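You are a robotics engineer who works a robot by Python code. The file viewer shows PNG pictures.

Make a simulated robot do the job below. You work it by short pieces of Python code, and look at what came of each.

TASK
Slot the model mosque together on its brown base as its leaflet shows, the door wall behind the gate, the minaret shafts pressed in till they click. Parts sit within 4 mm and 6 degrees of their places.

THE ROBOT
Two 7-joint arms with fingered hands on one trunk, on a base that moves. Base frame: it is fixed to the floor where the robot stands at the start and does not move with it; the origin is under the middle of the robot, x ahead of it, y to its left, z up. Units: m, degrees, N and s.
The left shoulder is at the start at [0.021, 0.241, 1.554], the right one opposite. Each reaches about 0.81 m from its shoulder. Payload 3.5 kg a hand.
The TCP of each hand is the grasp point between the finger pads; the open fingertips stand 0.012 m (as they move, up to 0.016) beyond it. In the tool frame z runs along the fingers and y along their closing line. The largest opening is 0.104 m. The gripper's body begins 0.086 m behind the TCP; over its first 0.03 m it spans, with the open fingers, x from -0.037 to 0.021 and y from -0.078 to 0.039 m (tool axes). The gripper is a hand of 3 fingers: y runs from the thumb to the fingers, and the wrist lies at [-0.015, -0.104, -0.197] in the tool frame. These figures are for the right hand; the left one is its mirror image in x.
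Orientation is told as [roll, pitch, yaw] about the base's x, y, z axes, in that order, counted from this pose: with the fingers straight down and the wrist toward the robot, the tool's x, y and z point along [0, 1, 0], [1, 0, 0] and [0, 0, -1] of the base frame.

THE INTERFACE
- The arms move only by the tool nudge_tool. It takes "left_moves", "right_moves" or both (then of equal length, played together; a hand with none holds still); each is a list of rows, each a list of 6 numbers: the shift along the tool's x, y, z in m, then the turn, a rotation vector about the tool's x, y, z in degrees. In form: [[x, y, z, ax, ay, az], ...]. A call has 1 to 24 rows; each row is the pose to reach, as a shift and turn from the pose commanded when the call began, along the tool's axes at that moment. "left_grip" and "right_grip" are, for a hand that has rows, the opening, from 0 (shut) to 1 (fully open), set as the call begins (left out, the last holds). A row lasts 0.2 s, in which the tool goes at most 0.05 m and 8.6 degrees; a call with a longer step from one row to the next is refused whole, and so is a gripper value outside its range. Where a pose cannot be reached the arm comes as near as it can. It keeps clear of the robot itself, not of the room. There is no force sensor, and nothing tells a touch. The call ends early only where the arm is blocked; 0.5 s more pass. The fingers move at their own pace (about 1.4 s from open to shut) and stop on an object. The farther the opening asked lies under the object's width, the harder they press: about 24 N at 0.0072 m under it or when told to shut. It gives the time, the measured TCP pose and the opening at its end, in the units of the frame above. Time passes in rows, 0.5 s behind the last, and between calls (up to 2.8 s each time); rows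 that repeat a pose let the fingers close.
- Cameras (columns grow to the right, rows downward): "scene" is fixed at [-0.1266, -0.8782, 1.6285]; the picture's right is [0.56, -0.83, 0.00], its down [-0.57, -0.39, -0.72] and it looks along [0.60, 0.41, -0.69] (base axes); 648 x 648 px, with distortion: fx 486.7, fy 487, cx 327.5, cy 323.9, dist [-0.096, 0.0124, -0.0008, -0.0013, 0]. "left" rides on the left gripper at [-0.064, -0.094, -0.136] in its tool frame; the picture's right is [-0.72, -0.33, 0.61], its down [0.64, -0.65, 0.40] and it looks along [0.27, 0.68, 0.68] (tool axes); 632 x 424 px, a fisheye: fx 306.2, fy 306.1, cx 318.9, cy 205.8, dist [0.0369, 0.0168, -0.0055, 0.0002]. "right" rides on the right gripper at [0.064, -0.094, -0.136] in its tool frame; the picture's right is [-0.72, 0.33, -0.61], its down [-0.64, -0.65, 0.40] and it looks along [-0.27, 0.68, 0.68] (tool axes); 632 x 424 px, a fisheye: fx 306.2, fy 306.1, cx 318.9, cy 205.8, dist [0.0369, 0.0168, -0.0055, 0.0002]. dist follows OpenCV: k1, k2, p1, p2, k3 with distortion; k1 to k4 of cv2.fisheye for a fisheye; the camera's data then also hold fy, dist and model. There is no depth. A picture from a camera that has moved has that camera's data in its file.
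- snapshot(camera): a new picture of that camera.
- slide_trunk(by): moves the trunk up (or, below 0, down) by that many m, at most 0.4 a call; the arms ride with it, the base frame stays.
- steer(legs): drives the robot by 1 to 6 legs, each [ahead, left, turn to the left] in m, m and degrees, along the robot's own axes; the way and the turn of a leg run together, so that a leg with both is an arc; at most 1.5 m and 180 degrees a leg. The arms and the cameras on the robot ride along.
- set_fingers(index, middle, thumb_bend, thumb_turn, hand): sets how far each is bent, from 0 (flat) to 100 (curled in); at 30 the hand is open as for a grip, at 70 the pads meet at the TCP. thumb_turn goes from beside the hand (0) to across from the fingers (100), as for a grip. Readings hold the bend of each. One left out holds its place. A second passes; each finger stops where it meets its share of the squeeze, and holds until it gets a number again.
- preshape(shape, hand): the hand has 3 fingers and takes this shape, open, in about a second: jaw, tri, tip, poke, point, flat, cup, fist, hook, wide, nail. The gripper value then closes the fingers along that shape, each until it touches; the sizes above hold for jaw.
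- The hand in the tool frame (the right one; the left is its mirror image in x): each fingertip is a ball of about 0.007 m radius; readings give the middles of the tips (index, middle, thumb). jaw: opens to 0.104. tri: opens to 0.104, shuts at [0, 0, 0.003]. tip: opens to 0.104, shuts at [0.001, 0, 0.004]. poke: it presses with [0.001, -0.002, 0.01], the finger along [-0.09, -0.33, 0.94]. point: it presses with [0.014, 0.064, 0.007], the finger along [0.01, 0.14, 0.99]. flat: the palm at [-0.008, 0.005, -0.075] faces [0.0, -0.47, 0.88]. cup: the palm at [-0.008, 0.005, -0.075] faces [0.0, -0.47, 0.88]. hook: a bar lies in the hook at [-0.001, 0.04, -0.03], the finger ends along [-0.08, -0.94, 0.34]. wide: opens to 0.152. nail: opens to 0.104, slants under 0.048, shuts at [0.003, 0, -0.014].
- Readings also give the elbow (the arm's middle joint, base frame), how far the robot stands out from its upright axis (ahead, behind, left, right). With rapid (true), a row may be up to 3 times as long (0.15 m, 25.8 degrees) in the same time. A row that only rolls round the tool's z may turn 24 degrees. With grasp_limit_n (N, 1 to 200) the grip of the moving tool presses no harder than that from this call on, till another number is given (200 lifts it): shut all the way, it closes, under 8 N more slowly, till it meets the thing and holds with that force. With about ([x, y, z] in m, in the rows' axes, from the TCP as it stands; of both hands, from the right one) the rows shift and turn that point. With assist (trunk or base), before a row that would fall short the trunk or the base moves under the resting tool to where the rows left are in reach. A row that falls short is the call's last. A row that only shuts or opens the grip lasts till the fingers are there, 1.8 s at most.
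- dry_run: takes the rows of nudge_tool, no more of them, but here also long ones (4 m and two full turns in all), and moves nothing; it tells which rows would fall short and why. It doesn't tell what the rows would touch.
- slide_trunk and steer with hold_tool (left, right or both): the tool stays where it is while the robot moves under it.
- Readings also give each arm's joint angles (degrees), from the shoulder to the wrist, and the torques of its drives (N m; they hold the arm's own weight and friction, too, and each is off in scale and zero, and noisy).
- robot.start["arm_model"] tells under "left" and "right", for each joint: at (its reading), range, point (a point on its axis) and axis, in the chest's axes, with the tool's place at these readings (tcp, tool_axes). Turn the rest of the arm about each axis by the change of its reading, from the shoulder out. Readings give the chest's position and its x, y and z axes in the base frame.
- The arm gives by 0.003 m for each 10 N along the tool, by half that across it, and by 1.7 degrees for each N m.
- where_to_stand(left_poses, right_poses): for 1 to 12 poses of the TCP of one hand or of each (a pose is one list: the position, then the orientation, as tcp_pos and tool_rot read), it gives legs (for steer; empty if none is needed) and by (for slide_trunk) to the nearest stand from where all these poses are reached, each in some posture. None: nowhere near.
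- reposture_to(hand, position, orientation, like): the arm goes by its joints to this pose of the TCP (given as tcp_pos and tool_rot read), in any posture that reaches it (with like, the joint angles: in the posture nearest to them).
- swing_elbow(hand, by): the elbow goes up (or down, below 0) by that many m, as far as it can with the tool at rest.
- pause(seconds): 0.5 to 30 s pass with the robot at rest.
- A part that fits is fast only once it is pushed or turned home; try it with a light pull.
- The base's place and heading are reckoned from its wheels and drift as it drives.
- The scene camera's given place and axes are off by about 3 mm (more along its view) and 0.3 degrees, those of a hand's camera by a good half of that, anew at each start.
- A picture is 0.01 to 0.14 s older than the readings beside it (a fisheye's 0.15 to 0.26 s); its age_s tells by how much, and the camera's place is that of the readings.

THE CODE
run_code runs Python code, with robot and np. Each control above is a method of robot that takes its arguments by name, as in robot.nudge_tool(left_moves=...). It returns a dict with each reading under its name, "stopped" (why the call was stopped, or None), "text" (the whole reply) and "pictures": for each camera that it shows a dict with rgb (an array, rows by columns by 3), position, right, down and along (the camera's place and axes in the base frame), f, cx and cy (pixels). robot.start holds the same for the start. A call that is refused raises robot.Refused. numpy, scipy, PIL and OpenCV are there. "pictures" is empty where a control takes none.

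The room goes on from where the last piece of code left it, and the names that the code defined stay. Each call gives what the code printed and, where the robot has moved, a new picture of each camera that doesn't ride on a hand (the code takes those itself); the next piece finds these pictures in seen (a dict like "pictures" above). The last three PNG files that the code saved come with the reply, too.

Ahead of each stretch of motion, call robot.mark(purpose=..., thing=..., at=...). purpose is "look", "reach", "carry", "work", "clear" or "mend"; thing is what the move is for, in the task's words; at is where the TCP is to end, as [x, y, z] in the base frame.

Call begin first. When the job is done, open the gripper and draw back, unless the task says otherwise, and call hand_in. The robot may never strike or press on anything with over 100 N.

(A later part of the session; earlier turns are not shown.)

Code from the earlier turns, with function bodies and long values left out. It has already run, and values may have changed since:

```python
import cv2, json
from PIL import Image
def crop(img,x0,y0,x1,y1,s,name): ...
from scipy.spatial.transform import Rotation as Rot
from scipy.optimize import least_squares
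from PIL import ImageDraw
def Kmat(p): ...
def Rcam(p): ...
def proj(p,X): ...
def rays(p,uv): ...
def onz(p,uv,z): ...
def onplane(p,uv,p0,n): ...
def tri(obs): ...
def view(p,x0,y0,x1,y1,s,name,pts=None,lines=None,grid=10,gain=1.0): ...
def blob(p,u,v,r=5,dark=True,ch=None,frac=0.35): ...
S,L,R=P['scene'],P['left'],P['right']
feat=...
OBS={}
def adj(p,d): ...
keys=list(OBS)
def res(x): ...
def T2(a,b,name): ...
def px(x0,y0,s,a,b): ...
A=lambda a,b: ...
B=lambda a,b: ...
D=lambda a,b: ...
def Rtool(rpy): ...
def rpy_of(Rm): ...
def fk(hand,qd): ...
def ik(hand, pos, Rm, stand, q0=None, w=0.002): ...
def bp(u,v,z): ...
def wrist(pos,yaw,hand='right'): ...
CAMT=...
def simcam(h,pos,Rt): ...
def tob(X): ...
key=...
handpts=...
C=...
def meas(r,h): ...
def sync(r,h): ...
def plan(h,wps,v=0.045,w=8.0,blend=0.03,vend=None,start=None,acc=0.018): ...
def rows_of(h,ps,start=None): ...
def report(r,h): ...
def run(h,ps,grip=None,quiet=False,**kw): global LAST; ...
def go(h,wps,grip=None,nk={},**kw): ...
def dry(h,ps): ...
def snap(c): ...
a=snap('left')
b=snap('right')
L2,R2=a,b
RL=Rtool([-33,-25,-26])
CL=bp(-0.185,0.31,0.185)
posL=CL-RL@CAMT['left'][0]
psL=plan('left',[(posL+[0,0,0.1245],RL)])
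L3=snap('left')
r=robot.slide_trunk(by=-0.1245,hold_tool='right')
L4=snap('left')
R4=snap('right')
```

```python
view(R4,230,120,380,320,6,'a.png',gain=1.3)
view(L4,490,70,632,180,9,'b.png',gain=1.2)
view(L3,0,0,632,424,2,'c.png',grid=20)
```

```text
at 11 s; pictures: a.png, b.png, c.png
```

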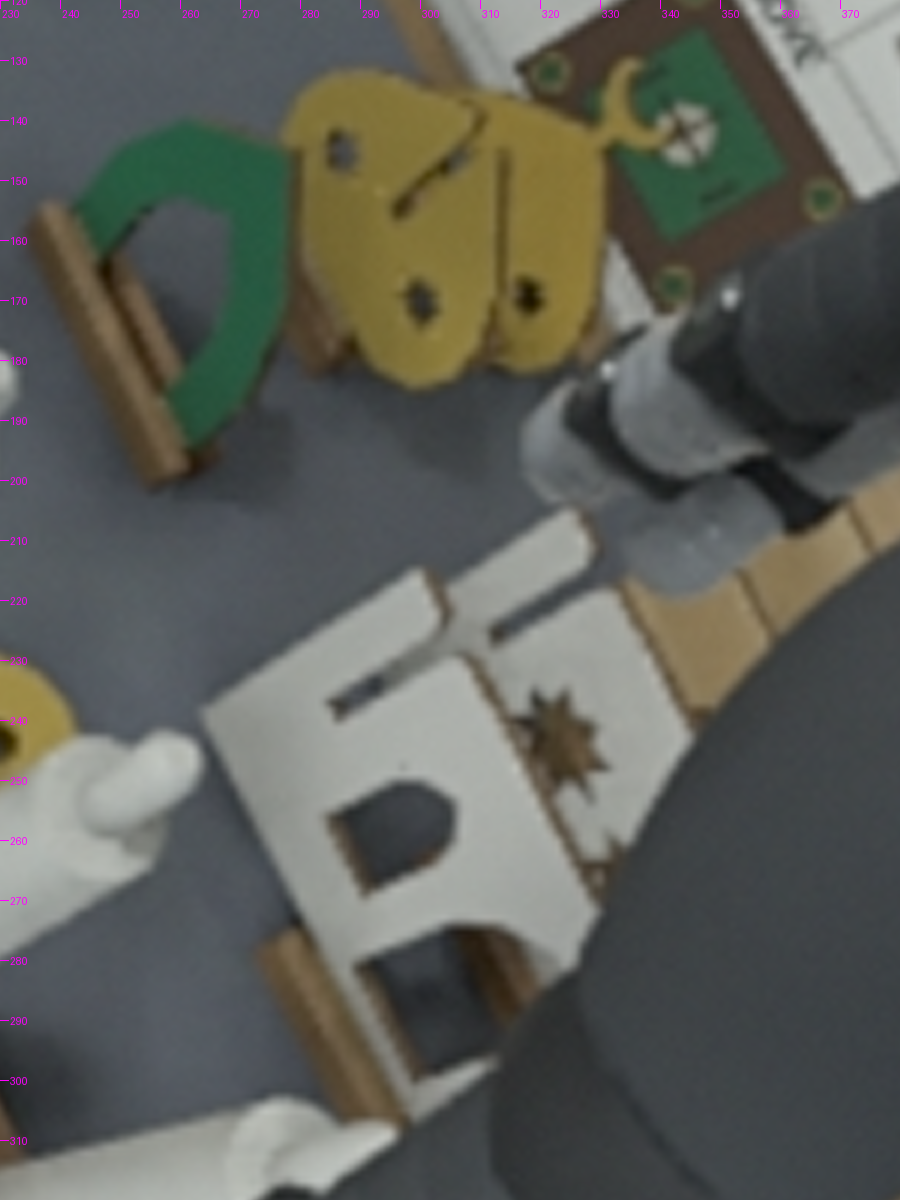

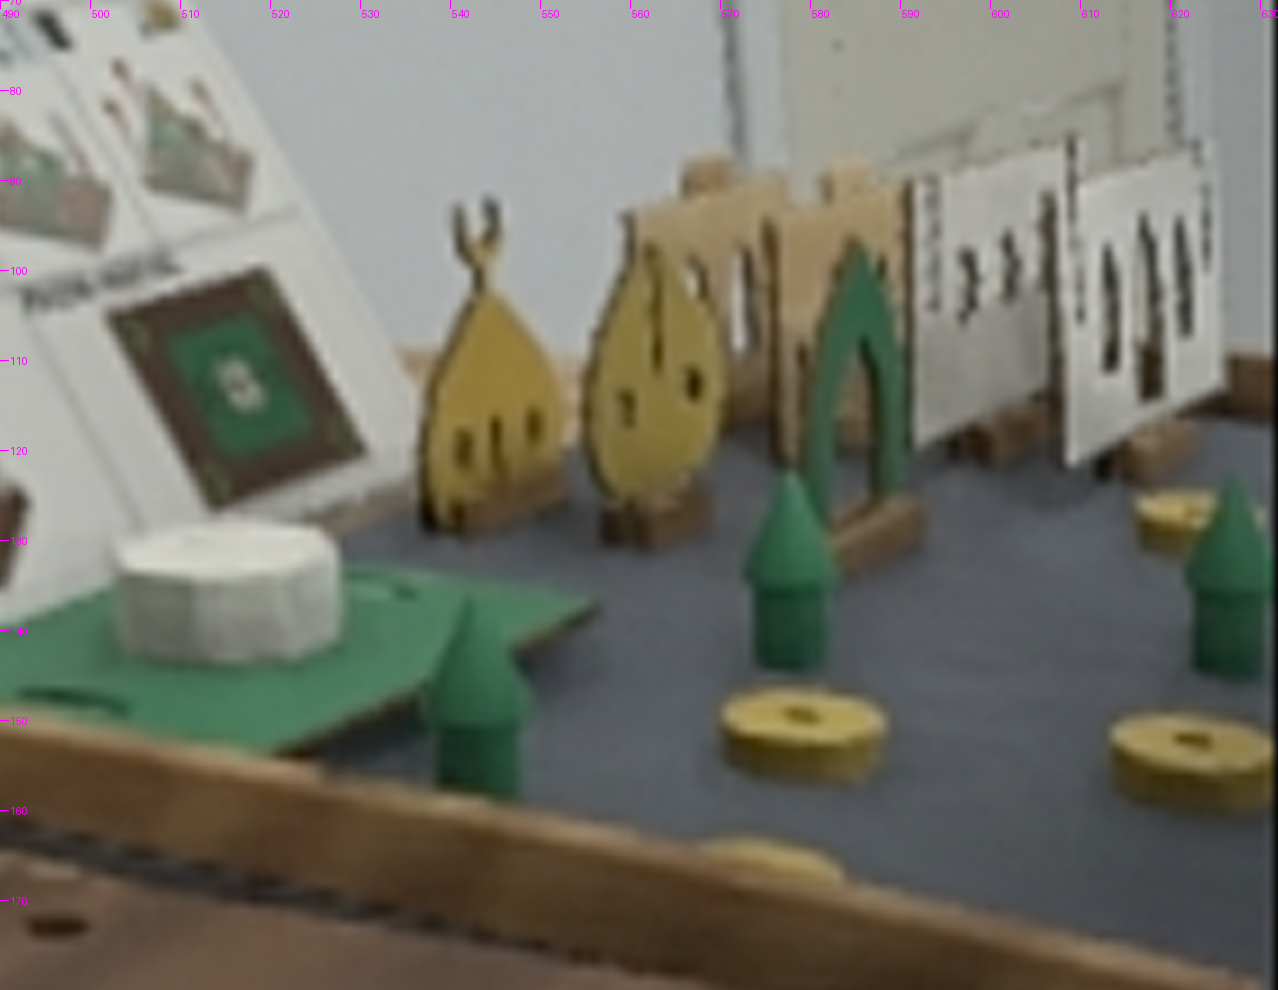

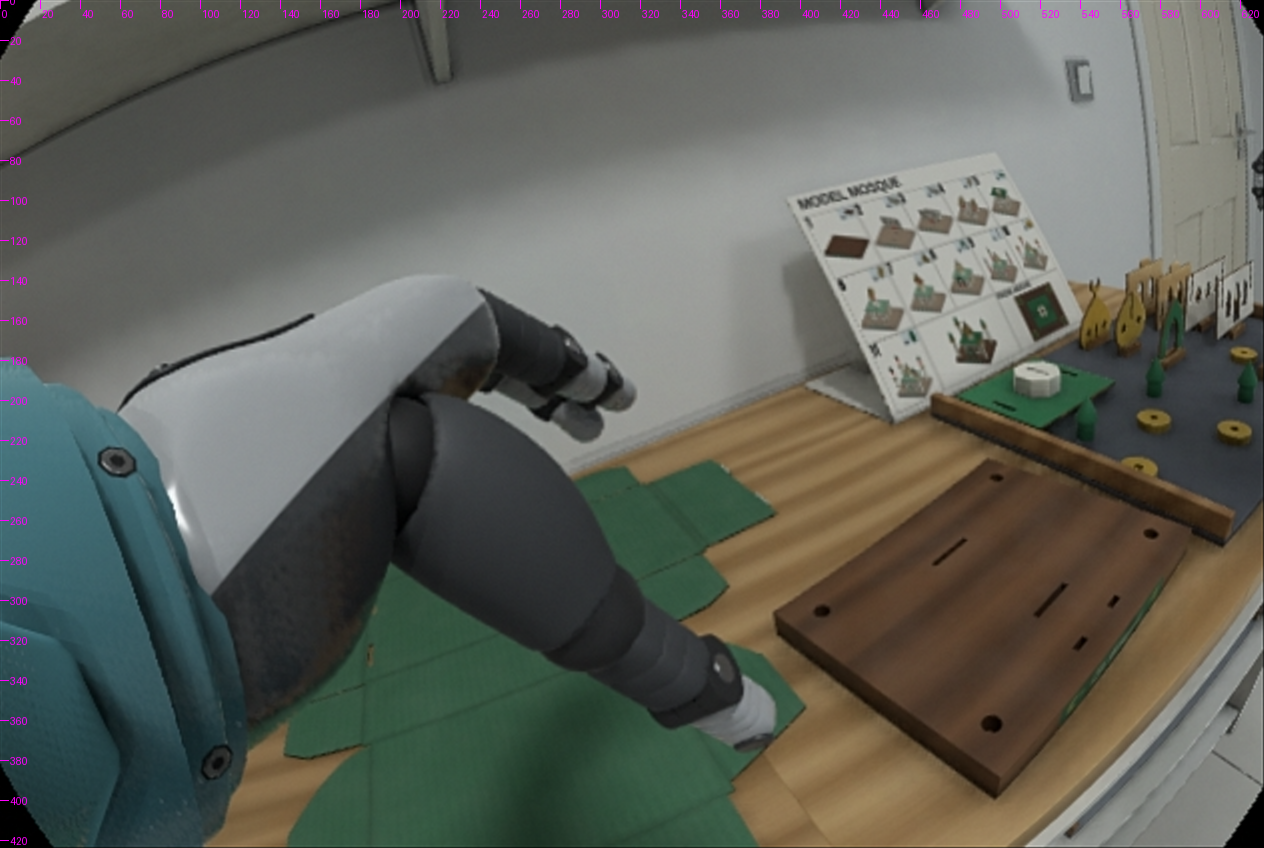

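```python
PIC={'S':('scene',S,0),'L':('left',L,0),'R':('right',R,0),'L2':('left',L2,1),'L3':('left',L3,1),'L4':('left',L4,1),'R4':('right',R4,1)}
OB=[]  # (point, pic, uv, sigma)
nm={'scene':'S','left':'L','right':'R'}
for k in keys:
    for c,(p,uv) in zip(feat[k],OBS[k]): OB.append((k,nm[c],uv,0.25))
def addb(pic,k,u,v,r,sig=0.25,**kw): OB.append((k,pic,blob(PIC[pic][1],u,v,r,**kw),sig))
def addp(pic,k,uv,sig=0.5): OB.append((k,pic,np.array(uv,float),sig))
for k,u,v,r_ in [('hBR',426.5,88,7),('hFR',467.4,179.3,9),('hBL',294.6,161,5),('sB',358.3,141.3,16),('sF',368,197.3,18),('gL',354.3,233,8),('gR',392.4,218,8),('ring1',535.6,108.6,5),('ring2',603.5,59.5,5)]: addb('L2',k,u,v,r_)
for k,u,v,r_ in [('hBR',498,238.8,5),('hFR',575.5,267,6),('hBL',411,305.3,6),('hFL',495.5,361.5,8),('sB',475,276,11),('sF',525.5,300,12),('gL',540,321.5,6),('gR',557,300.7,6),('ring2',577,209.3,3),('ring3',617,215,3)]: addb('L3',k,u,v,r_)
for k,u,v,r_ in [('hBR',496.4,173,5),('hFR',585,190.3,6),('hBL',400.5,230.8,7),('hFL',507,276,9),('sB',473,202,12),('sF',533,218.5,11),('gL',554,236.3,6),('gR',570,217.6,5),('ring2',579,149.5,3),('ring3',622.6,152.3,3)]: addb('L4',k,u,v,r_,sig=0.3)
for k,u,v,r_ in [('ring1',129.8,38,4),('ring2',169,84,4),('ring3',119.7,107,5),('ring4',230,243.6,6),('roofL',226,42.3,9),('roofR',252.3,92.5,10),('drum',244.5,57.3,9),('dAL',287,145,6),('dAR',300,170,6),('dBR',318,169.3,4)]: addb('R4',k,u,v,r_,sig=0.3)
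addp('S','ring4',D(385,683));addp('R','ring4',B(471,644),0.4)
addp('S','roofL',C(268,192),0.3);addp('R','roofL',px(90,0,6,1090,546),0.3)
addp('S','roofR',C(524,422),0.3);addp('R','roofR',px(260,0,5.5,217,721),0.3)
addp('S','drum',C(397,249),0.3);addp('R','drum',px(260,0,5.5,169,578),0.3)
addp('S','dAL',C(792,636),0.3);addp('R','dAL',B(598,194),0.3);addp('S','dAR',C(904,737),0.3)
addp('S','dBR',C(1045,686),0.3);addp('S','dBL',C(930,590),0.3)
E=lambda a,b:px(230,120,6,a,b); F=lambda a,b:px(490,70,9,a,b)
addp('L4','dAL',F(627,409));addp('L4','dAR',F(694,384));addp('L4','dBL',F(464,448));addp('L4','dBR',F(534,427))
addp('S','doorBL',A(126,498));addp('R','doorBL',B(580,607));addp('R4','doorBL',E(200,712));addp('L4','doorBL',F(1067,468))
addp('S','doorTL',A(182,298));addp('R','doorTL',B(757,510));addp('R4','doorTL',E(420,568));addp('L4','doorTL',F(1074,184),1)
addp('S','starTL',A(318,212));addp('R','starTL',B(828,452));addp('R4','starTL',E(569,507));addp('L4','starTL',F(914,179),1)
addp('S','doorBR',A(580,955));addp('L4','doorBR',F(1226,388),0.7)
addp('S','side1TL',A(512,187));addp('L4','side1TL',F(777,220),1)
addp('S','side2TL',A(655,104));addp('L4','side2TL',F(634,213),1)
addp('S','cap3',C(198,885));addp('R','cap3',B(217,318));addp('R4','cap3',(165.5,149));addp('L4','cap3',F(1233,478))
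addp('S','cap2',C(350,583));addp('R','cap2',B(318,60));addp('R4','cap2',(217.5,103));addp('L4','cap2',F(792,472))
addp('S','cap1',C(68,275));addp('R4','cap1',(190.5,34.5));addp('L4','cap1',F(470,598));addp('L2','cap1',(530.5,31.5))
addp('S','gateT',C(690,672));addp('R4','gateT',E(292,150));addp('L4','gateT',F(860,237))
def camcorr(p,mount,own,pre=None):
    M=Rcam(p); pos=p['position']+M.T@mount[:3]+own[:3]
    M=M@Rot.from_rotvec(M.T@mount[3:]+own[3:]).as_matrix().T
    if pre is not None:
        Q=Rot.from_rotvec([0,0,pre[2]]).as_matrix(); pos=Q@pos+[pre[0],pre[1],0]; M=M@Q.T
    q=dict(p); q['position']=pos; q['right'],q['down'],q['along']=M; return q
def BA(verbose=True):
    global CAM,PT,MOUNT
    pn=list(PIC); names=sorted({o[0] for o in OB if sum(1 for q in OB if q[0]==o[0])>1}); ob=[o for o in OB if o[0] in names]
    X0=np.array([tri([(PIC[o[1]][1],o[2]) for o in ob if o[0]==k])[0] for k in names])
    ci={'scene':0,'left':1,'right':2}; n0=18+3+6*len(pn)
    grp={pic:[(names.index(o[0]),o[2],o[3]) for o in ob if o[1]==pic] for pic in pn}
    def cams(x): return {pic:camcorr(PIC[pic][1],x[6*ci[PIC[pic][0]]:][:6],x[21+6*i:][:6],x[18:21] if PIC[pic][2]==0 else None) for i,pic in enumerate(pn)}
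    flat=[[names.index(k) for k in g if k in names] for g in (keys[:8],['ring1','ring2','ring3','ring4'],['roofL','roofR'],['cap1','cap2','cap3','cap4'])]
    def f(x):
        cs=cams(x); X=x[n0:].reshape(-1,3); r=[]
        for pic in pn:
            g=grp[pic]
            if g: r.append(((proj(cs[pic],X[[a[0] for a in g]])-np.array([a[1] for a in g]))/np.array([a[2] for a in g])[:,None]).ravel())
        r+= [x[0:3]/0.004,x[3:6]/np.radians(0.3),x[6:9]/0.0018,x[9:12]/np.radians(0.18),x[12:15]/0.0018,x[15:18]/np.radians(0.18),x[18:20]/0.003,x[20:21]/np.radians(0.4)]
        o=x[21:n0].reshape(-1,6); r+=[(o[:,:3]/0.0008).ravel(),(o[:,3:]/np.radians(0.12)).ravel()]
        for g in flat: r.append((X[g,2]-X[g,2].mean())/0.0002)
        return np.concatenate(r)
    s=least_squares(f,np.r_[np.zeros(n0),X0.ravel()],x_scale=0.001,loss='soft_l1',f_scale=2)
    CAM=cams(s.x); PT=dict(zip(names,s.x[n0:].reshape(-1,3))); MOUNT={c:s.x[6*i:6*i+6] for c,i in ci.items()}
    if verbose:
        print('mount',s.x[:18].reshape(3,6),'pre',s.x[18:21]); print(dict(zip(pn,(s.x[21:n0].reshape(-1,6)*1000).round(1).tolist())))
        for k in names: print(k,PT[k],[(o[1],round(float(np.linalg.norm(proj(CAM[o[1]],PT[k])[0]-o[2])),1)) for o in ob if o[0]==k])
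BA()
```

```text
Traceback (most recent call last):
  File "code19", line 14, in <module>
    addp('S','roofL',C(268,192),0.3);addp('R','roofL',px(90,0,6,1090,546),0.3)
                     ~^^^^^^^^^
TypeError: 'numpy.ndarray' object is not callable
at 11 s; pictures: none, as the robot has not moved
```

```python
A=lambda a,b:px(410,360,8,a,b); B=lambda a,b:px(240,140,6.5,a,b); C=lambda a,b:px(325,280,8,a,b)
addp('S','roofL',C(268,192),0.3);addp('R','roofL',px(90,0,6,1090,546),0.3)
addp('S','roofR',C(524,422),0.3);addp('R','roofR',px(260,0,5.5,217,721),0.3)
addp('S','drum',C(397,249),0.3);addp('R','drum',px(260,0,5.5,169,578),0.3)
addp('S','dAL',C(792,636),0.3);addp('R','dAL',B(598,194),0.3);addp('S','dAR',C(904,737),0.3)
addp('S','dBR',C(1045,686),0.3);addp('S','dBL',C(930,590),0.3)
E=lambda a,b:px(230,120,6,a,b); F=lambda a,b:px(490,70,9,a,b)
addp('L4','dAL',F(627,409));addp('L4','dAR',F(694,384));addp('L4','dBL',F(464,448));addp('L4','dBR',F(534,427))
addp('S','doorBL',A(126,498));addp('R','doorBL',B(580,607));addp('R4','doorBL',E(200,712));addp('L4','doorBL',F(1067,468))
addp('S','doorTL',A(182,298));addp('R','doorTL',B(757,510));addp('R4','doorTL',E(420,568));addp('L4','doorTL',F(1074,184),1)
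addp('S','starTL',A(318,212));addp('R','starTL',B(828,452));addp('R4','starTL',E(569,507));addp('L4','starTL',F(914,179),1)
addp('S','doorBR',A(580,955));addp('L4','doorBR',F(1226,388),0.7)
addp('S','side1TL',A(512,187));addp('L4','side1TL',F(777,220),1)
addp('S','side2TL',A(655,104));addp('L4','side2TL',F(634,213),1)
addp('S','cap3',C(198,885));addp('R','cap3',B(217,318));addp('R4','cap3',(165.5,149));addp('L4','cap3',F(1233,478))
addp('S','cap2',C(350,583));addp('R','cap2',B(318,60));addp('R4','cap2',(217.5,103));addp('L4','cap2',F(792,472))
addp('S','cap1',C(68,275));addp('R4','cap1',(190.5,34.5));addp('L4','cap1',F(470,598));addp('L2','cap1',(530.5,31.5))
addp('S','gateT',C(690,672));addp('R4','gateT',E(292,150));addp('L4','gateT',F(860,237))
def camcorr(p,mount,own,pre=None):
    M=Rcam(p); pos=p['position']+M.T@mount[:3]+own[:3]
    M=M@Rot.from_rotvec(M.T@mount[3:]+own[3:]).as_matrix().T
    if pre is not None:
        Q=Rot.from_rotvec([0,0,pre[2]]).as_matrix(); pos=Q@pos+[pre[0],pre[1],0]; M=M@Q.T
    q=dict(p); q['position']=pos; q['right'],q['down'],q['along']=M; return q
def BA(verbose=True):
    global CAM,PT,MOUNT
    pn=list(PIC); names=sorted({o[0] for o in OB if sum(1 for q in OB if q[0]==o[0])>1}); ob=[o for o in OB if o[0] in names]
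    X0=np.array([tri([(PIC[o[1]][1],o[2]) for o in ob if o[0]==k])[0] for k in names])
    ci={'scene':0,'left':1,'right':2}; n0=18+3+6*len(pn)
    grp={pic:[(names.index(o[0]),o[2],o[3]) for o in ob if o[1]==pic] for pic in pn}
    def cams(x): return {pic:camcorr(PIC[pic][1],x[6*ci[PIC[pic][0]]:][:6],x[21+6*i:][:6],x[18:21] if PIC[pic][2]==0 else None) for i,pic in enumerate(pn)}
    flat=[[names.index(k) for k in g if k in names] for g in (keys[:8],['ring1','ring2','ring3','ring4'],['roofL','roofR'],['cap1','cap2','cap3','cap4'])]
    def f(x):
        cs=cams(x); X=x[n0:].reshape(-1,3); r=[]
        for pic in pn:
            g=grp[pic]
            if g: r.append(((proj(cs[pic],X[[a[0] for a in g]])-np.array([a[1] for a in g]))/np.array([a[2] for a in g])[:,None]).ravel())
        r+= [x[0:3]/0.004,x[3:6]/np.radians(0.3),x[6:9]/0.0018,x[9:12]/np.radians(0.18),x[12:15]/0.0018,x[15:18]/np.radians(0.18),x[18:20]/0.003,x[20:21]/np.radians(0.4)]
        o=x[21:n0].reshape(-1,6); r+=[(o[:,:3]/0.0008).ravel(),(o[:,3:]/np.radians(0.12)).ravel()]
        for g in flat: r.append((X[g,2]-X[g,2].mean())/0.0002)
        return np.concatenate(r)
    s=least_squares(f,np.r_[np.zeros(n0),X0.ravel()],x_scale=0.001,loss='soft_l1',f_scale=2)
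    CAM=cams(s.x); PT=dict(zip(names,s.x[n0:].reshape(-1,3))); MOUNT={c:s.x[6*i:6*i+6] for c,i in ci.items()}
    if verbose:
        print('mount',s.x[:18].reshape(3,6),'pre',s.x[18:21]); print(dict(zip(pn,(s.x[21:n0].reshape(-1,6)*1000).round(1).tolist())))
        for k in names: print(k,PT[k],[(o[1],round(float(np.linalg.norm(proj(CAM[o[1]],PT[k])[0]-o[2])),1)) for o in ob if o[0]==k])
BA()
```

```text
mount [[ 0.0012  0.0009  0.0062  0.0019  0.0028  0.0018]
 [-0.0005 -0.     -0.0016 -0.0015  0.0004 -0.0047]
 [-0.0006 -0.     -0.0008 -0.0005  0.0014 -0.0005]] pre [ 0.0009 -0.0004 -0.0056]
{'S': [0.1, 0.0, -0.2, 0.1, -0.3, -0.5], 'L': [0.2, -0.2, 0.2, -0.5, -0.4, 0.4], 'R': [-0.3, 0.1, 0.5, 0.9, -2.7, -0.0], 'L2': [-0.3, -0.1, 0.2, -0.7, 0.4, -1.6], 'L3': [0.1, 0.1, 0.2, -1.5, 1.6, 7.2], 'L4': [-0.0, 0.0, -0.4, 1.4, 0.2, -1.8], 'R4': [0.1, -0.0, -0.4, -2.0, 2.1, -0.2]}
cap1 [ 0.5564 -0.437   0.8739] [('S', 1.2), ('R4', 0.4), ('L4', 0.6), ('L2', 2.0)]
cap2 [ 0.5006 -0.5631  0.874 ] [('S', 0.4), ('R', 0.1), ('R4', 0.4), ('L4', 0.7)]
cap3 [ 0.3938 -0.5826  0.874 ] [('S', 0.3), ('R', 0.2), ('R4', 0.3), ('L4', 0.4)]
dAL [ 0.552  -0.6664  0.8685] [('R4', 3.0), ('S', 0.6), ('R', 0.7), ('L4', 0.4)]
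dAR [ 0.5374 -0.7055  0.8691] [('R4', 0.0), ('S', 0.1), ('L4', 0.1)]
dBL [ 0.6031 -0.6861  0.8538] [('S', 0.0), ('L4', 0.1)]
dBR [ 0.5891 -0.7258  0.8526] [('R4', 0.0), ('S', 0.1), ('L4', 0.2)]
doorBL [ 0.4302 -0.7339  0.8428] [('S', 0.3), ('R', 0.4), ('R4', 0.2), ('L4', 0.1)]
doorBR [ 0.3755 -0.8722  0.8421] [('S', 0.0), ('L4', 0.0)]
doorTL [ 0.4307 -0.7346  0.9217] [('S', 0.1), ('R', 0.3), ('R4', 0.3), ('L4', 1.3)]
drum [ 0.5901 -0.5218  0.9131] [('R4', 4.9), ('S', 2.7), ('R', 10.7)]
gL [ 0.4869 -0.1405  0.8451] [('S', 0.1), ('L', 0.2), ('R', 0.1), ('L2', 0.0), ('L3', 0.1), ('L4', 0.0)]
gR [ 0.4764 -0.1872  0.8451] [('S', 0.1), ('L', 0.1), ('R', 0.1), ('L2', 0.1), ('L3', 0.1), ('L4', 0.0)]
gateT [ 0.4864 -0.6631  0.9163] [('S', 0.3), ('R4', 0.3), ('L4', 0.2)]
hBL [ 0.6573 -0.0903  0.8452] [('S', 0.1), ('L', 0.1), ('L2', 0.2), ('L3', 0.2), ('L4', 0.1)]
hBR [ 0.6098 -0.3049  0.8451] [('S', 0.1), ('L', 0.1), ('R', 0.2), ('L2', 0.1), ('L3', 0.3), ('L4', 0.1)]
hFL [ 0.513  -0.0582  0.8451] [('S', 0.0), ('L', 0.0), ('R', 0.1), ('L3', 0.1), ('L4', 0.1)]
hFR [ 0.4652 -0.2729  0.8451] [('S', 0.1), ('L', 0.0), ('R', 0.2), ('L2', 0.1), ('L3', 0.1), ('L4', 0.0)]
ring1 [ 0.4929 -0.3792  0.8381] [('S', 0.1), ('L', 0.2), ('R', 0.2), ('L2', 0.2), ('R4', 0.4)]
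ring2 [ 0.4916 -0.4849  0.8381] [('S', 0.1), ('L', 0.0), ('R', 0.1), ('L2', 0.2), ('L3', 0.3), ('L4', 5.0), ('R4', 0.3)]
ring3 [ 0.4055 -0.4873  0.8381] [('S', 0.2), ('L', 0.1), ('R', 0.1), ('L3', 0.4), ('L4', 2.0), ('R4', 0.3)]
ring4 [ 0.3936 -0.7081  0.8381] [('R4', 0.1), ('S', 0.9), ('R', 0.3)]
roofL [ 0.6513 -0.4477  0.8464] [('R4', 5.6), ('S', 0.5), ('R', 0.5)]
roofR [ 0.6053 -0.5615  0.8464] [('R4', 8.3), ('S', 0.5), ('R', 0.4)]
sB [ 0.6057 -0.1912  0.8451] [('S', 0.2), ('L', 0.5), ('R', 1.0), ('L2', 0.3), ('L3', 0.3), ('L4', 0.2)]
sF [ 0.5181 -0.1715  0.845 ] [('S', 0.3), ('L', 0.2), ('R', 0.2), ('L2', 0.8), ('L3', 0.2), ('L4', 0.0)]
side1TL [ 0.5178 -0.784   0.9053] [('S', 0.1), ('L4', 0.3)]
side2TL [ 0.5633 -0.8038  0.9043] [('S', 0.1), ('L4', 0.3)]
starTL [ 0.4716 -0.7505  0.921 ] [('S', 0.0), ('R', 0.6), ('R4', 0.4), ('L4', 0.7)]
at 11 s; pictures: none, as the robot has not moved
```

```python
OB=[o for o in OB if not((o[1]=='R4' and o[0] in('roofL','roofR','drum','dAL')) or (o[1]=='L4' and o[0] in('ring2','ring3')))]
addp('R4','roofL',(226,42.3));addp('R4','roofR',(252.3,92.5));addp('R4','drum',(244.5,57.3));addp('R4','dAL',E(342,150))
BA(False)
for k in ['drum','roofL','roofR','doorBL','doorBR','doorTL','starTL','sB']: print(k,PT[k])
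TY=-21.3
U=np.array([np.cos(np.radians(TY)),np.sin(np.radians(TY)),0]); V=np.array([-U[1],U[0],0]); Z=np.array([0,0,1.])
cs=PT['starTL']-0.0745*V+0.0015*U; print(cs)
RT=Rtool([0,0,TY])
robot.mark(purpose='reach',thing='back wall with the stars',at=[float(cs[0]),float(cs[1]),0.91])
r=go('right',[([cs[0]-0.01,cs[1]+0.005,1.012],RT),([cs[0],cs[1],0.955],RT)],grip=0.22,blend=0.04)
R5=snap('right'); L5=snap('left')
print(r['right_fingertips'],r['right_bend'])
view(R5,0,0,632,424,2,'a.png',grid=20,gain=1.2)
view(L5,550,20,632,140,9,'b.png',gain=1.2)
```

```text
drum [ 0.6278 -0.5045  0.8682]
roofL [ 0.6505 -0.4477  0.8458]
roofR [ 0.6068 -0.5599  0.8458]
doorBL [ 0.4307 -0.7335  0.8428]
doorBR [ 0.3762 -0.8719  0.8423]
doorTL [ 0.4313 -0.7343  0.9215]
starTL [ 0.4724 -0.7502  0.9207]
sB [ 0.6058 -0.1909  0.8452]
[ 0.4467 -0.8202  0.9207]
t=12.4 right stop=None cmd=[ 0.4467 -0.8202  0.955 ] rpy=[  0.    0.  -21.3] err(mm)=[ 0.6 -2.6 -0.9] rot err=[-0.  -0.1 -0. ] w=0.0226 q=[-31.3, 43.0, 54.2, 91.3, 57.4, -61.0, -7.4] elbow=[0.1087, -0.6502, 1.1317]
[[0.0061, 0.0172, 0.0041], [-0.0108, 0.0175, 0.004], [0.0, -0.0189, 0.0031]] [63.0, 62.0, 61.0, 100.0]
at 12 s; pictures: scene, a.png, b.png
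```

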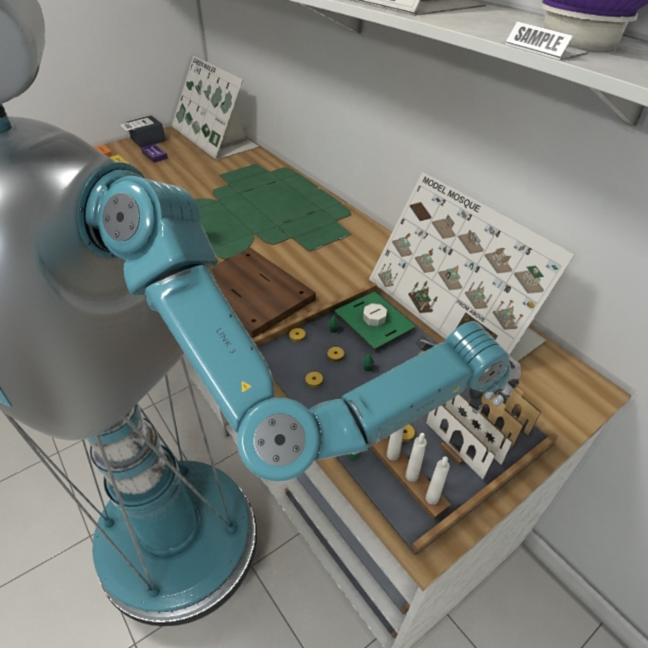

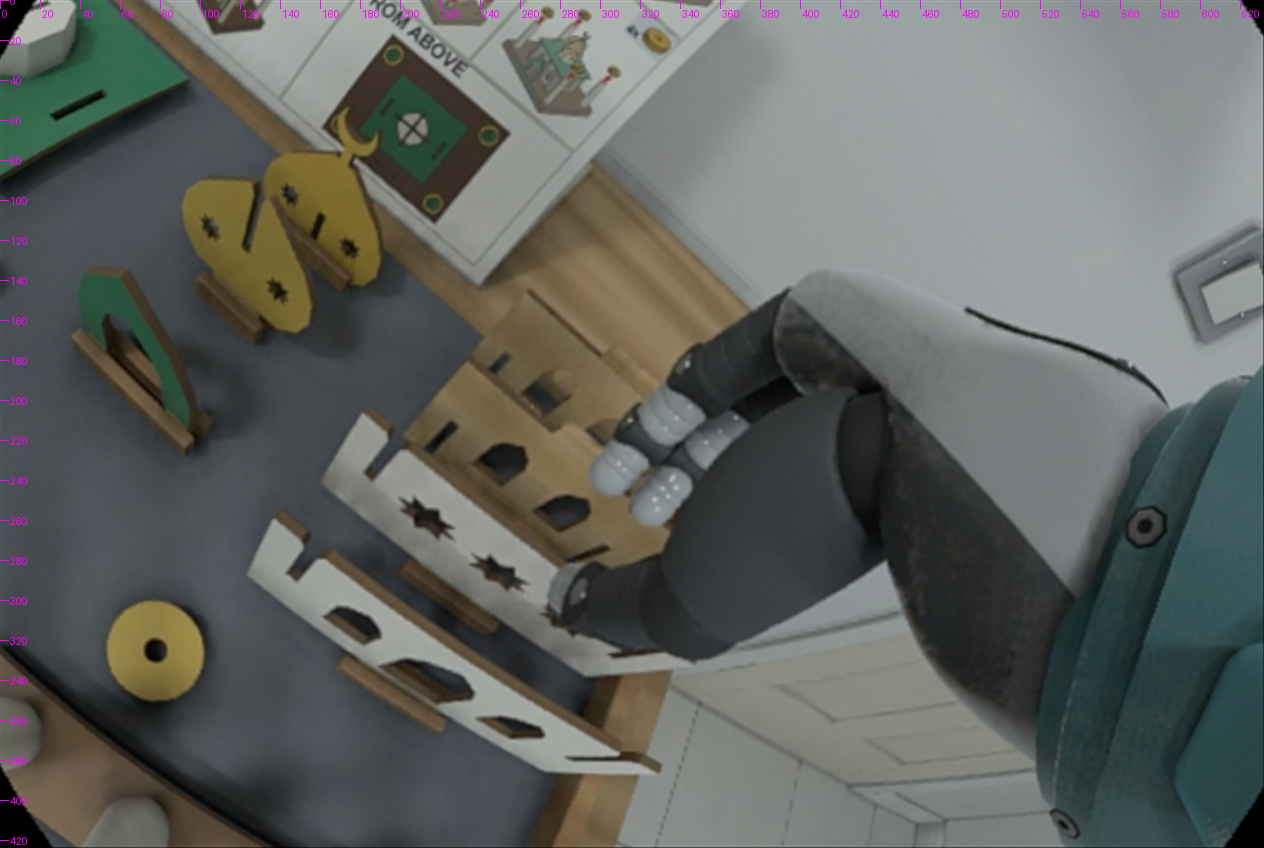

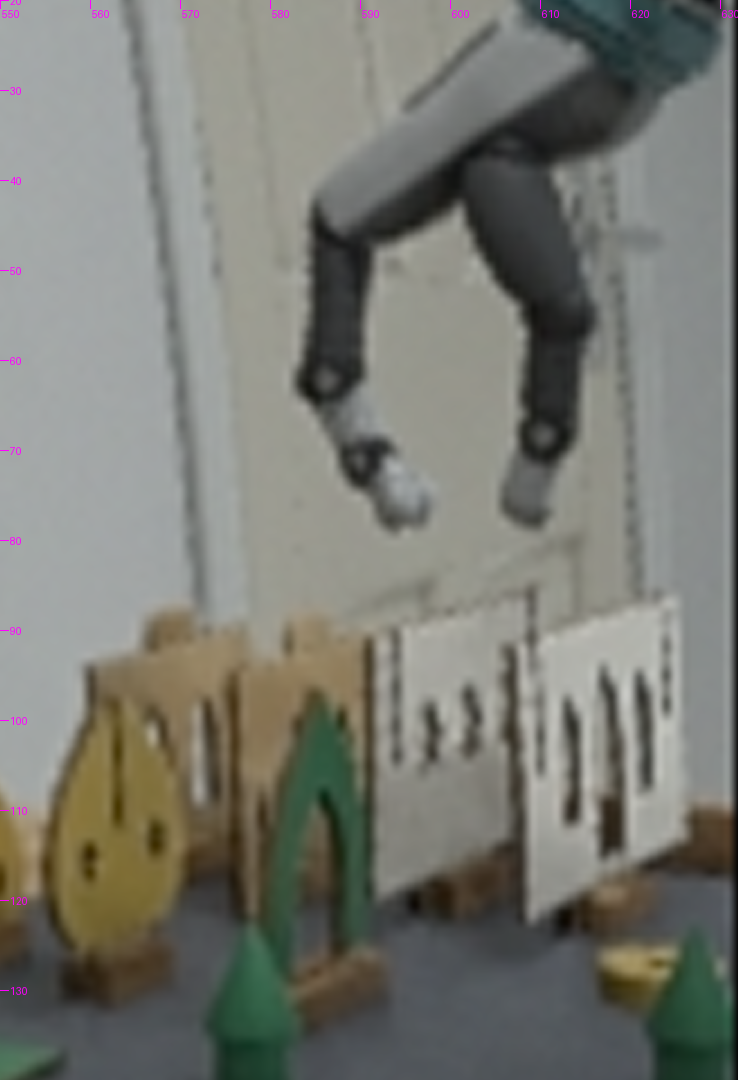

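```python
view(R5,115,190,345,400,5.5,'a.png',gain=1.2)
view(R5,25,45,205,235,6.5,'b.png',gain=1.2)
view(R5,190,135,345,295,7,'c.png',gain=1.2)
```

```text
at 12 s; pictures: a.png, b.png, c.png
```

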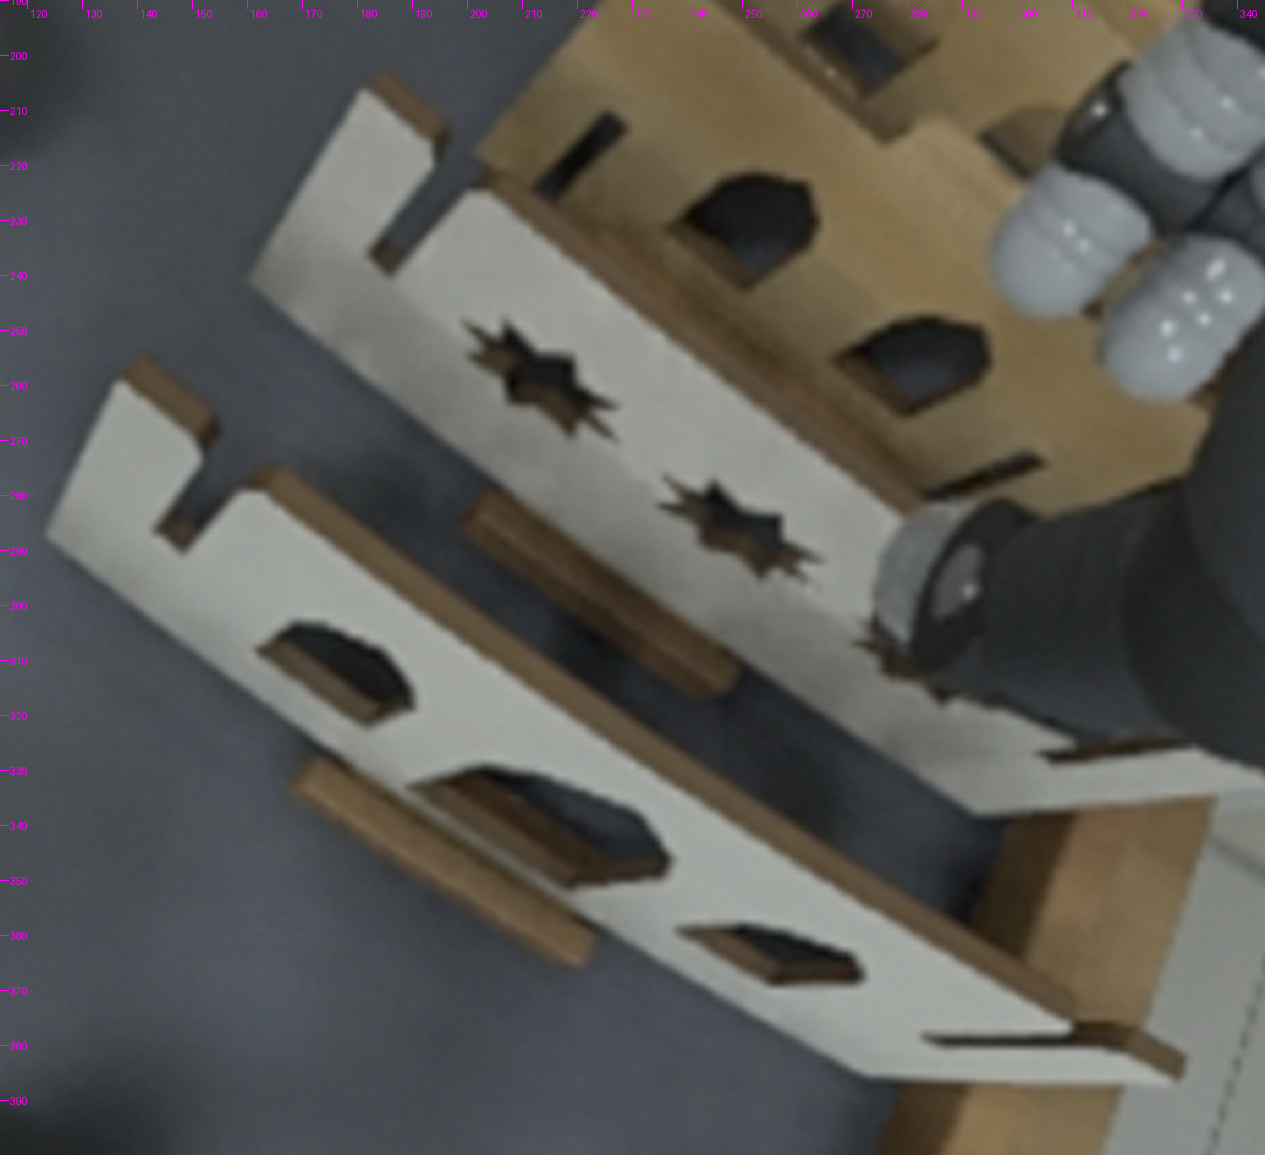

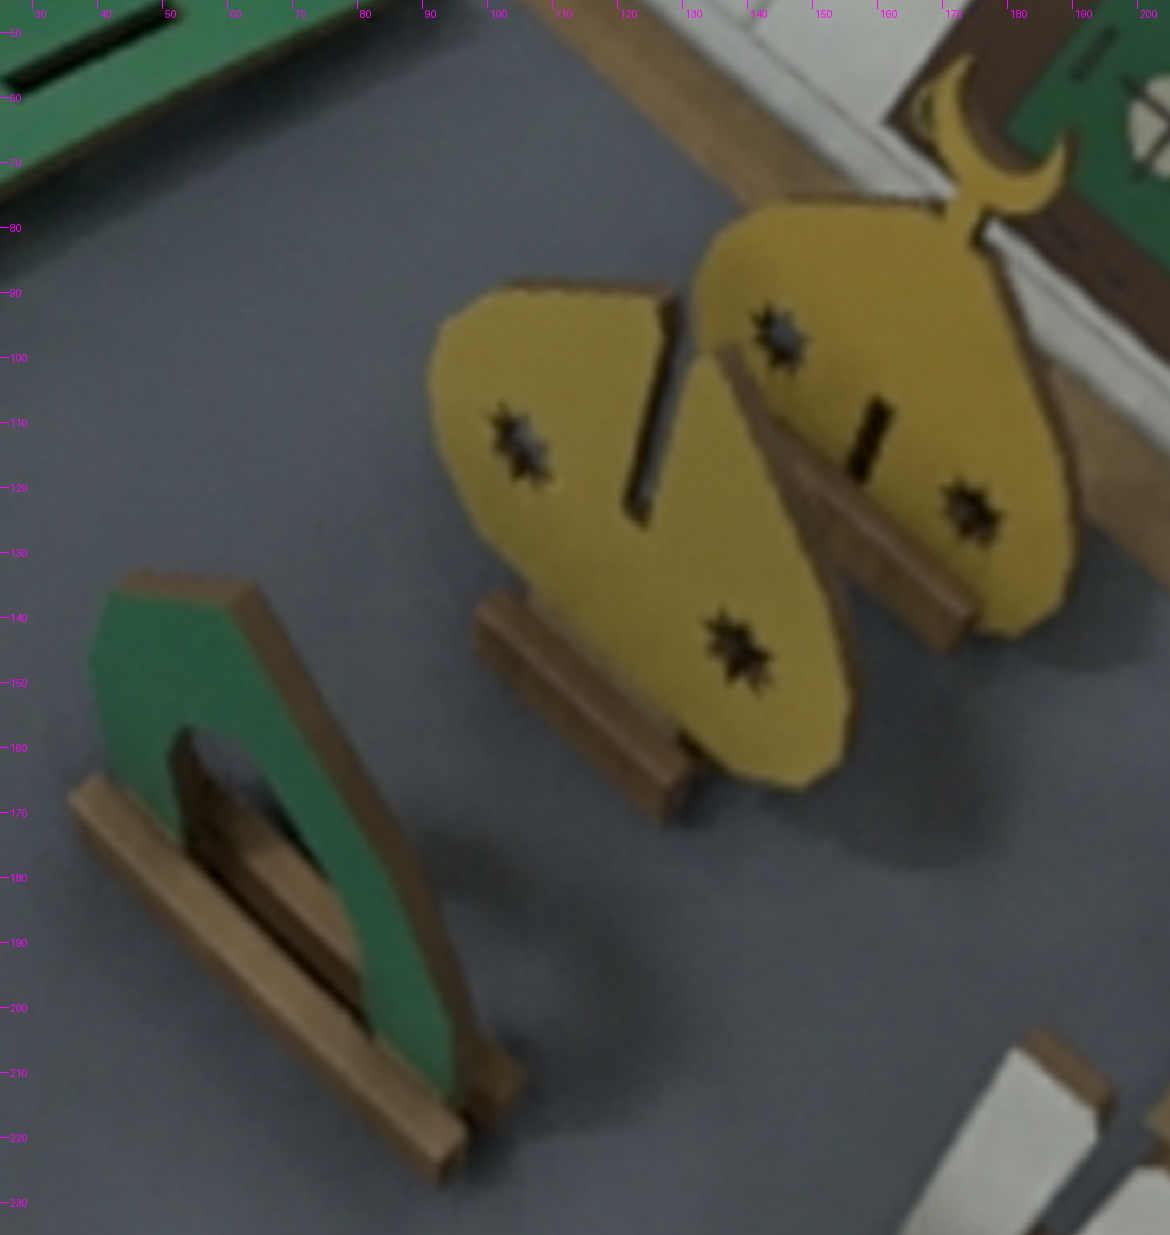

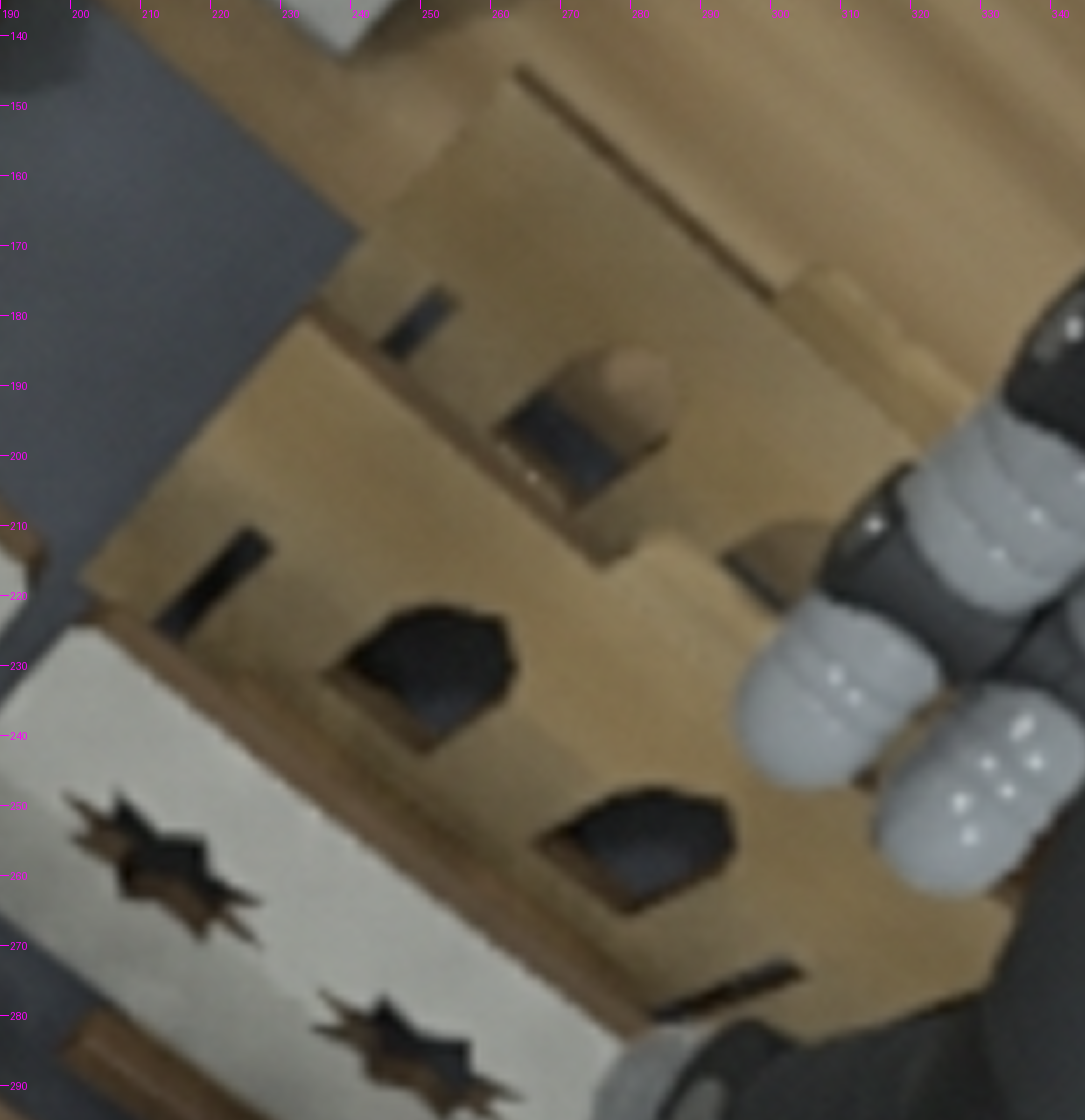

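```python
PIC['R5']=('right',R5,1)
G=lambda a,b:px(115,190,5.5,a,b); H=lambda a,b:px(25,45,6.5,a,b); I=lambda a,b:px(190,135,7,a,b)
addp('R5','doorBL',G(44,536),0.3);addp('R5','doorTL',G(119,378),0.3);addp('R5','doorBR',G(864,1077),0.5);addp('R5','starTL',G(364,87),0.3)
addp('R5','doorTR',G(1180,1083),0.7);addp('S','doorTR',A(672,763))
addp('R5','starBR',G(976,816),0.5);addp('S','starBR',A(726,838))
addp('R5','starBL',G(247,279),0.4);addp('L4','starBL',F(913,453),0.7)
addp('R5','side1TL',I(303,315),0.4);addp('R5','side2TL',I(510,78),0.8)
addp('R5','dAL',H(519,446),0.3);addp('R5','dAR',H(738,650),0.3);addp('R5','dBL',H(779,340),0.3);addp('R5','dBR',H(970,513),0.3)
addp('R5','gateT',H(229,605),0.4);addp('R5','ring4',(77.8,325),0.3);addp('R5','roofR',(39,52.8),0.5)
addp('R5','s1nL',I(260,537),0.4);addp('S','s1nL',A(518,325),0.6);addp('R5','s1nR',I(794,967),0.5);addp('S','s1nR',A(801,579),0.6)
addp('R5','s2nL',I(451,294),0.4);addp('S','s2nL',A(656,233),0.6)
BA()
def rectify(p,O,ex,ez,x0,x1,z0,z1,ppm=6000,gain=1.2):
    xs=np.arange(x0,x1,1/ppm); zs=np.arange(z1,z0,-1/ppm); XX,ZZ=np.meshgrid(xs,zs)
    uv=proj(p,O+XX.reshape(-1,1)*ex+ZZ.reshape(-1,1)*ez).astype(np.float32)
    o=cv2.remap(np.asarray(p['rgb']),uv[:,0].reshape(XX.shape),uv[:,1].reshape(XX.shape),cv2.INTER_CUBIC)
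    o=(255*(o/255.)**(1/gain)).astype(np.uint8)
    im=Image.fromarray(o); d=ImageDraw.Draw(im)
    for x in np.arange(np.ceil(x0*200)/200,x1,0.005):
        big=abs(round(x*1000))%10==0; d.line([((x-x0)*ppm,0),((x-x0)*ppm,10 if big else 5)],fill=(255,0,255))
        if big: d.text(((x-x0)*ppm+2,10),str(int(round(x*1000))),fill=(255,0,255))
    for z in np.arange(np.ceil(z0*200)/200,z1,0.005):
        big=abs(round(z*1000))%10==0; d.line([(0,(z1-z)*ppm),(10 if big else 5,(z1-z)*ppm)],fill=(255,0,255))
        if big: d.text((12,(z1-z)*ppm-5),str(int(round(z*1000))),fill=(255,0,255))
    return im
def stack(ims,name,horiz=False):
    if horiz:
        o=Image.new('RGB',(sum(i.width for i in ims),max(i.height for i in ims))); x=0
        for i in ims: o.paste(i,(x,0)); x+=i.width
    else:
        o=Image.new('RGB',(max(i.width for i in ims),sum(i.height for i in ims))); y=0
        for i in ims: o.paste(i,(0,y)); y+=i.height
    o.save(name)
O=(PT['doorBL']+PT['doorBR'])/2; ex=PT['doorBR']-PT['doorBL']; print('width',np.linalg.norm(ex),np.degrees(np.arctan2(-ex[0],-ex[1]))); ex/=np.linalg.norm(ex)
ez=(PT['doorTL']-PT['doorBL']); print(ez,ez@U); ez/=np.linalg.norm(ez)
stack([rectify(CAM[k],O,ex,ez,-0.085,0.085,-0.02,0.09) for k in('R5','R4')],'a.png')
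```

```text
mount [[ 0.0017  0.0005  0.0076  0.0011  0.0019  0.0031]
 [-0.0006  0.0002 -0.0017 -0.002   0.0005 -0.0049]
 [-0.0003 -0.0005 -0.0006 -0.0007  0.0004  0.0009]] pre [ 0.0013 -0.0005 -0.0043]
{'S': [0.2, 0.0, -0.2, 0.2, -0.1, -0.6], 'L': [0.1, -0.3, 0.2, -0.5, -0.2, -0.6], 'R': [-0.1, 0.2, 0.2, 0.3, -0.9, 0.6], 'L2': [-0.1, 0.1, 0.2, -0.5, 0.4, -1.3], 'L3': [0.1, 0.2, 0.1, -1.8, 1.7, 7.4], 'L4': [-0.2, -0.0, -0.3, 1.4, 0.6, -1.1], 'R4': [-0.2, 0.0, -0.9, -0.8, 1.7, 0.6], 'R5': [0.3, -0.3, 0.8, 0.0, -0.8, -2.0]}
cap1 [ 0.5564 -0.4362  0.874 ] [('S', 1.1), ('R4', 0.6), ('L4', 0.6), ('L2', 2.1)]
cap2 [ 0.5007 -0.5622  0.8741] [('S', 0.4), ('R', 0.0), ('R4', 0.4), ('L4', 0.6)]
cap3 [ 0.394  -0.5817  0.874 ] [('S', 0.2), ('R', 0.2), ('R4', 0.3), ('L4', 0.3)]
dAL [ 0.5527 -0.6653  0.8693] [('S', 0.0), ('R', 0.1), ('L4', 0.1), ('R4', 0.3), ('R5', 0.1)]
dAR [ 0.5376 -0.7045  0.8688] [('R4', 0.1), ('S', 0.0), ('L4', 0.1), ('R5', 0.0)]
dBL [ 0.6032 -0.6853  0.8536] [('S', 0.3), ('L4', 0.1), ('R5', 0.1)]
dBR [ 0.589  -0.7244  0.8525] [('R4', 0.2), ('S', 0.2), ('L4', 0.1), ('R5', 0.2)]
doorBL [ 0.43   -0.7325  0.843 ] [('S', 0.2), ('R', 0.4), ('R4', 0.3), ('L4', 0.3), ('R5', 0.1)]
doorBR [ 0.376  -0.8706  0.8416] [('S', 0.2), ('L4', 0.2), ('R5', 0.1)]
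doorTL [ 0.4322 -0.7339  0.9203] [('S', 0.2), ('R', 0.3), ('R4', 0.1), ('L4', 1.7), ('R5', 0.1)]
doorTR [ 0.3789 -0.8713  0.9186] [('R5', 0.0), ('S', 0.0)]
drum [ 0.6273 -0.504   0.8678] [('S', 0.1), ('R', 0.1), ('R4', 0.3)]
gL [ 0.4867 -0.1401  0.8451] [('S', 0.1), ('L', 0.1), ('R', 0.1), ('L2', 0.0), ('L3', 0.1), ('L4', 0.1)]
gR [ 0.4762 -0.1868  0.8451] [('S', 0.0), ('L', 0.1), ('R', 0.1), ('L2', 0.1), ('L3', 0.1), ('L4', 0.0)]
gateT [ 0.4858 -0.6623  0.9163] [('S', 0.3), ('R4', 0.6), ('L4', 0.3), ('R5', 0.2)]
hBL [ 0.6569 -0.0898  0.8451] [('S', 0.1), ('L', 0.1), ('L2', 0.2), ('L3', 0.2), ('L4', 0.1)]
hBR [ 0.6095 -0.3043  0.8451] [('S', 0.1), ('L', 0.1), ('R', 0.1), ('L2', 0.1), ('L3', 0.3), ('L4', 0.2)]
hFL [ 0.5127 -0.0578  0.8451] [('S', 0.0), ('L', 0.0), ('R', 0.1), ('L3', 0.1), ('L4', 0.1)]
hFR [ 0.4651 -0.2724  0.845 ] [('S', 0.1), ('L', 0.0), ('R', 0.1), ('L2', 0.1), ('L3', 0.1), ('L4', 0.0)]
ring1 [ 0.4926 -0.3785  0.8385] [('S', 0.1), ('L', 0.2), ('R', 0.1), ('L2', 0.1), ('R4', 0.2)]
ring2 [ 0.4912 -0.484   0.8385] [('S', 0.0), ('L', 0.1), ('R', 0.1), ('L2', 0.2), ('L3', 0.2), ('R4', 0.2)]
ring3 [ 0.4055 -0.4863  0.8383] [('S', 0.1), ('L', 0.1), ('R', 0.1), ('L3', 0.4), ('R4', 0.2)]
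ring4 [ 0.3936 -0.7071  0.8383] [('R4', 0.2), ('S', 0.9), ('R', 0.5), ('R5', 0.1)]
roofL [ 0.6496 -0.4474  0.8457] [('S', 0.1), ('R', 0.1), ('R4', 0.2)]
roofR [ 0.6059 -0.5594  0.8457] [('S', 0.1), ('R', 0.1), ('R4', 0.2), ('R5', 0.2)]
s1nL [ 0.5117 -0.7954  0.8671] [('R5', 0.0), ('S', 0.0)]
s1nR [ 0.4795 -0.8793  0.8661] [('R5', 0.0), ('S', 0.0)]
s2nL [ 0.5586 -0.814   0.867 ] [('R5', 0.0), ('S', 0.2)]
sB [ 0.6054 -0.1906  0.845 ] [('S', 0.1), ('L', 0.5), ('R', 1.1), ('L2', 0.3), ('L3', 0.3), ('L4', 0.2)]
sF [ 0.5179 -0.171   0.845 ] [('S', 0.3), ('L', 0.2), ('R', 0.2), ('L2', 0.8), ('L3', 0.2), ('L4', 0.1)]
side1TL [ 0.5174 -0.7829  0.9053] [('S', 0.2), ('L4', 0.2), ('R5', 0.0)]
side2TL [ 0.5648 -0.8019  0.9034] [('S', 0.4), ('L4', 0.6), ('R5', 0.5)]
starBL [ 0.4765 -0.7505  0.8419] [('R5', 0.0), ('L4', 0.0)]
starBR [ 0.4218 -0.8882  0.8415] [('R5', 0.1), ('S', 0.1)]
starTL [ 0.4728 -0.7496  0.92  ] [('S', 0.2), ('R', 0.5), ('R4', 0.4), ('L4', 0.5), ('R5', 0.1)]
width 0.1482380923755718 21.350559586773265
[ 0.0022 -0.0014  0.0774] 0.002530740478021972
at 12 s; pictures: a.png
```

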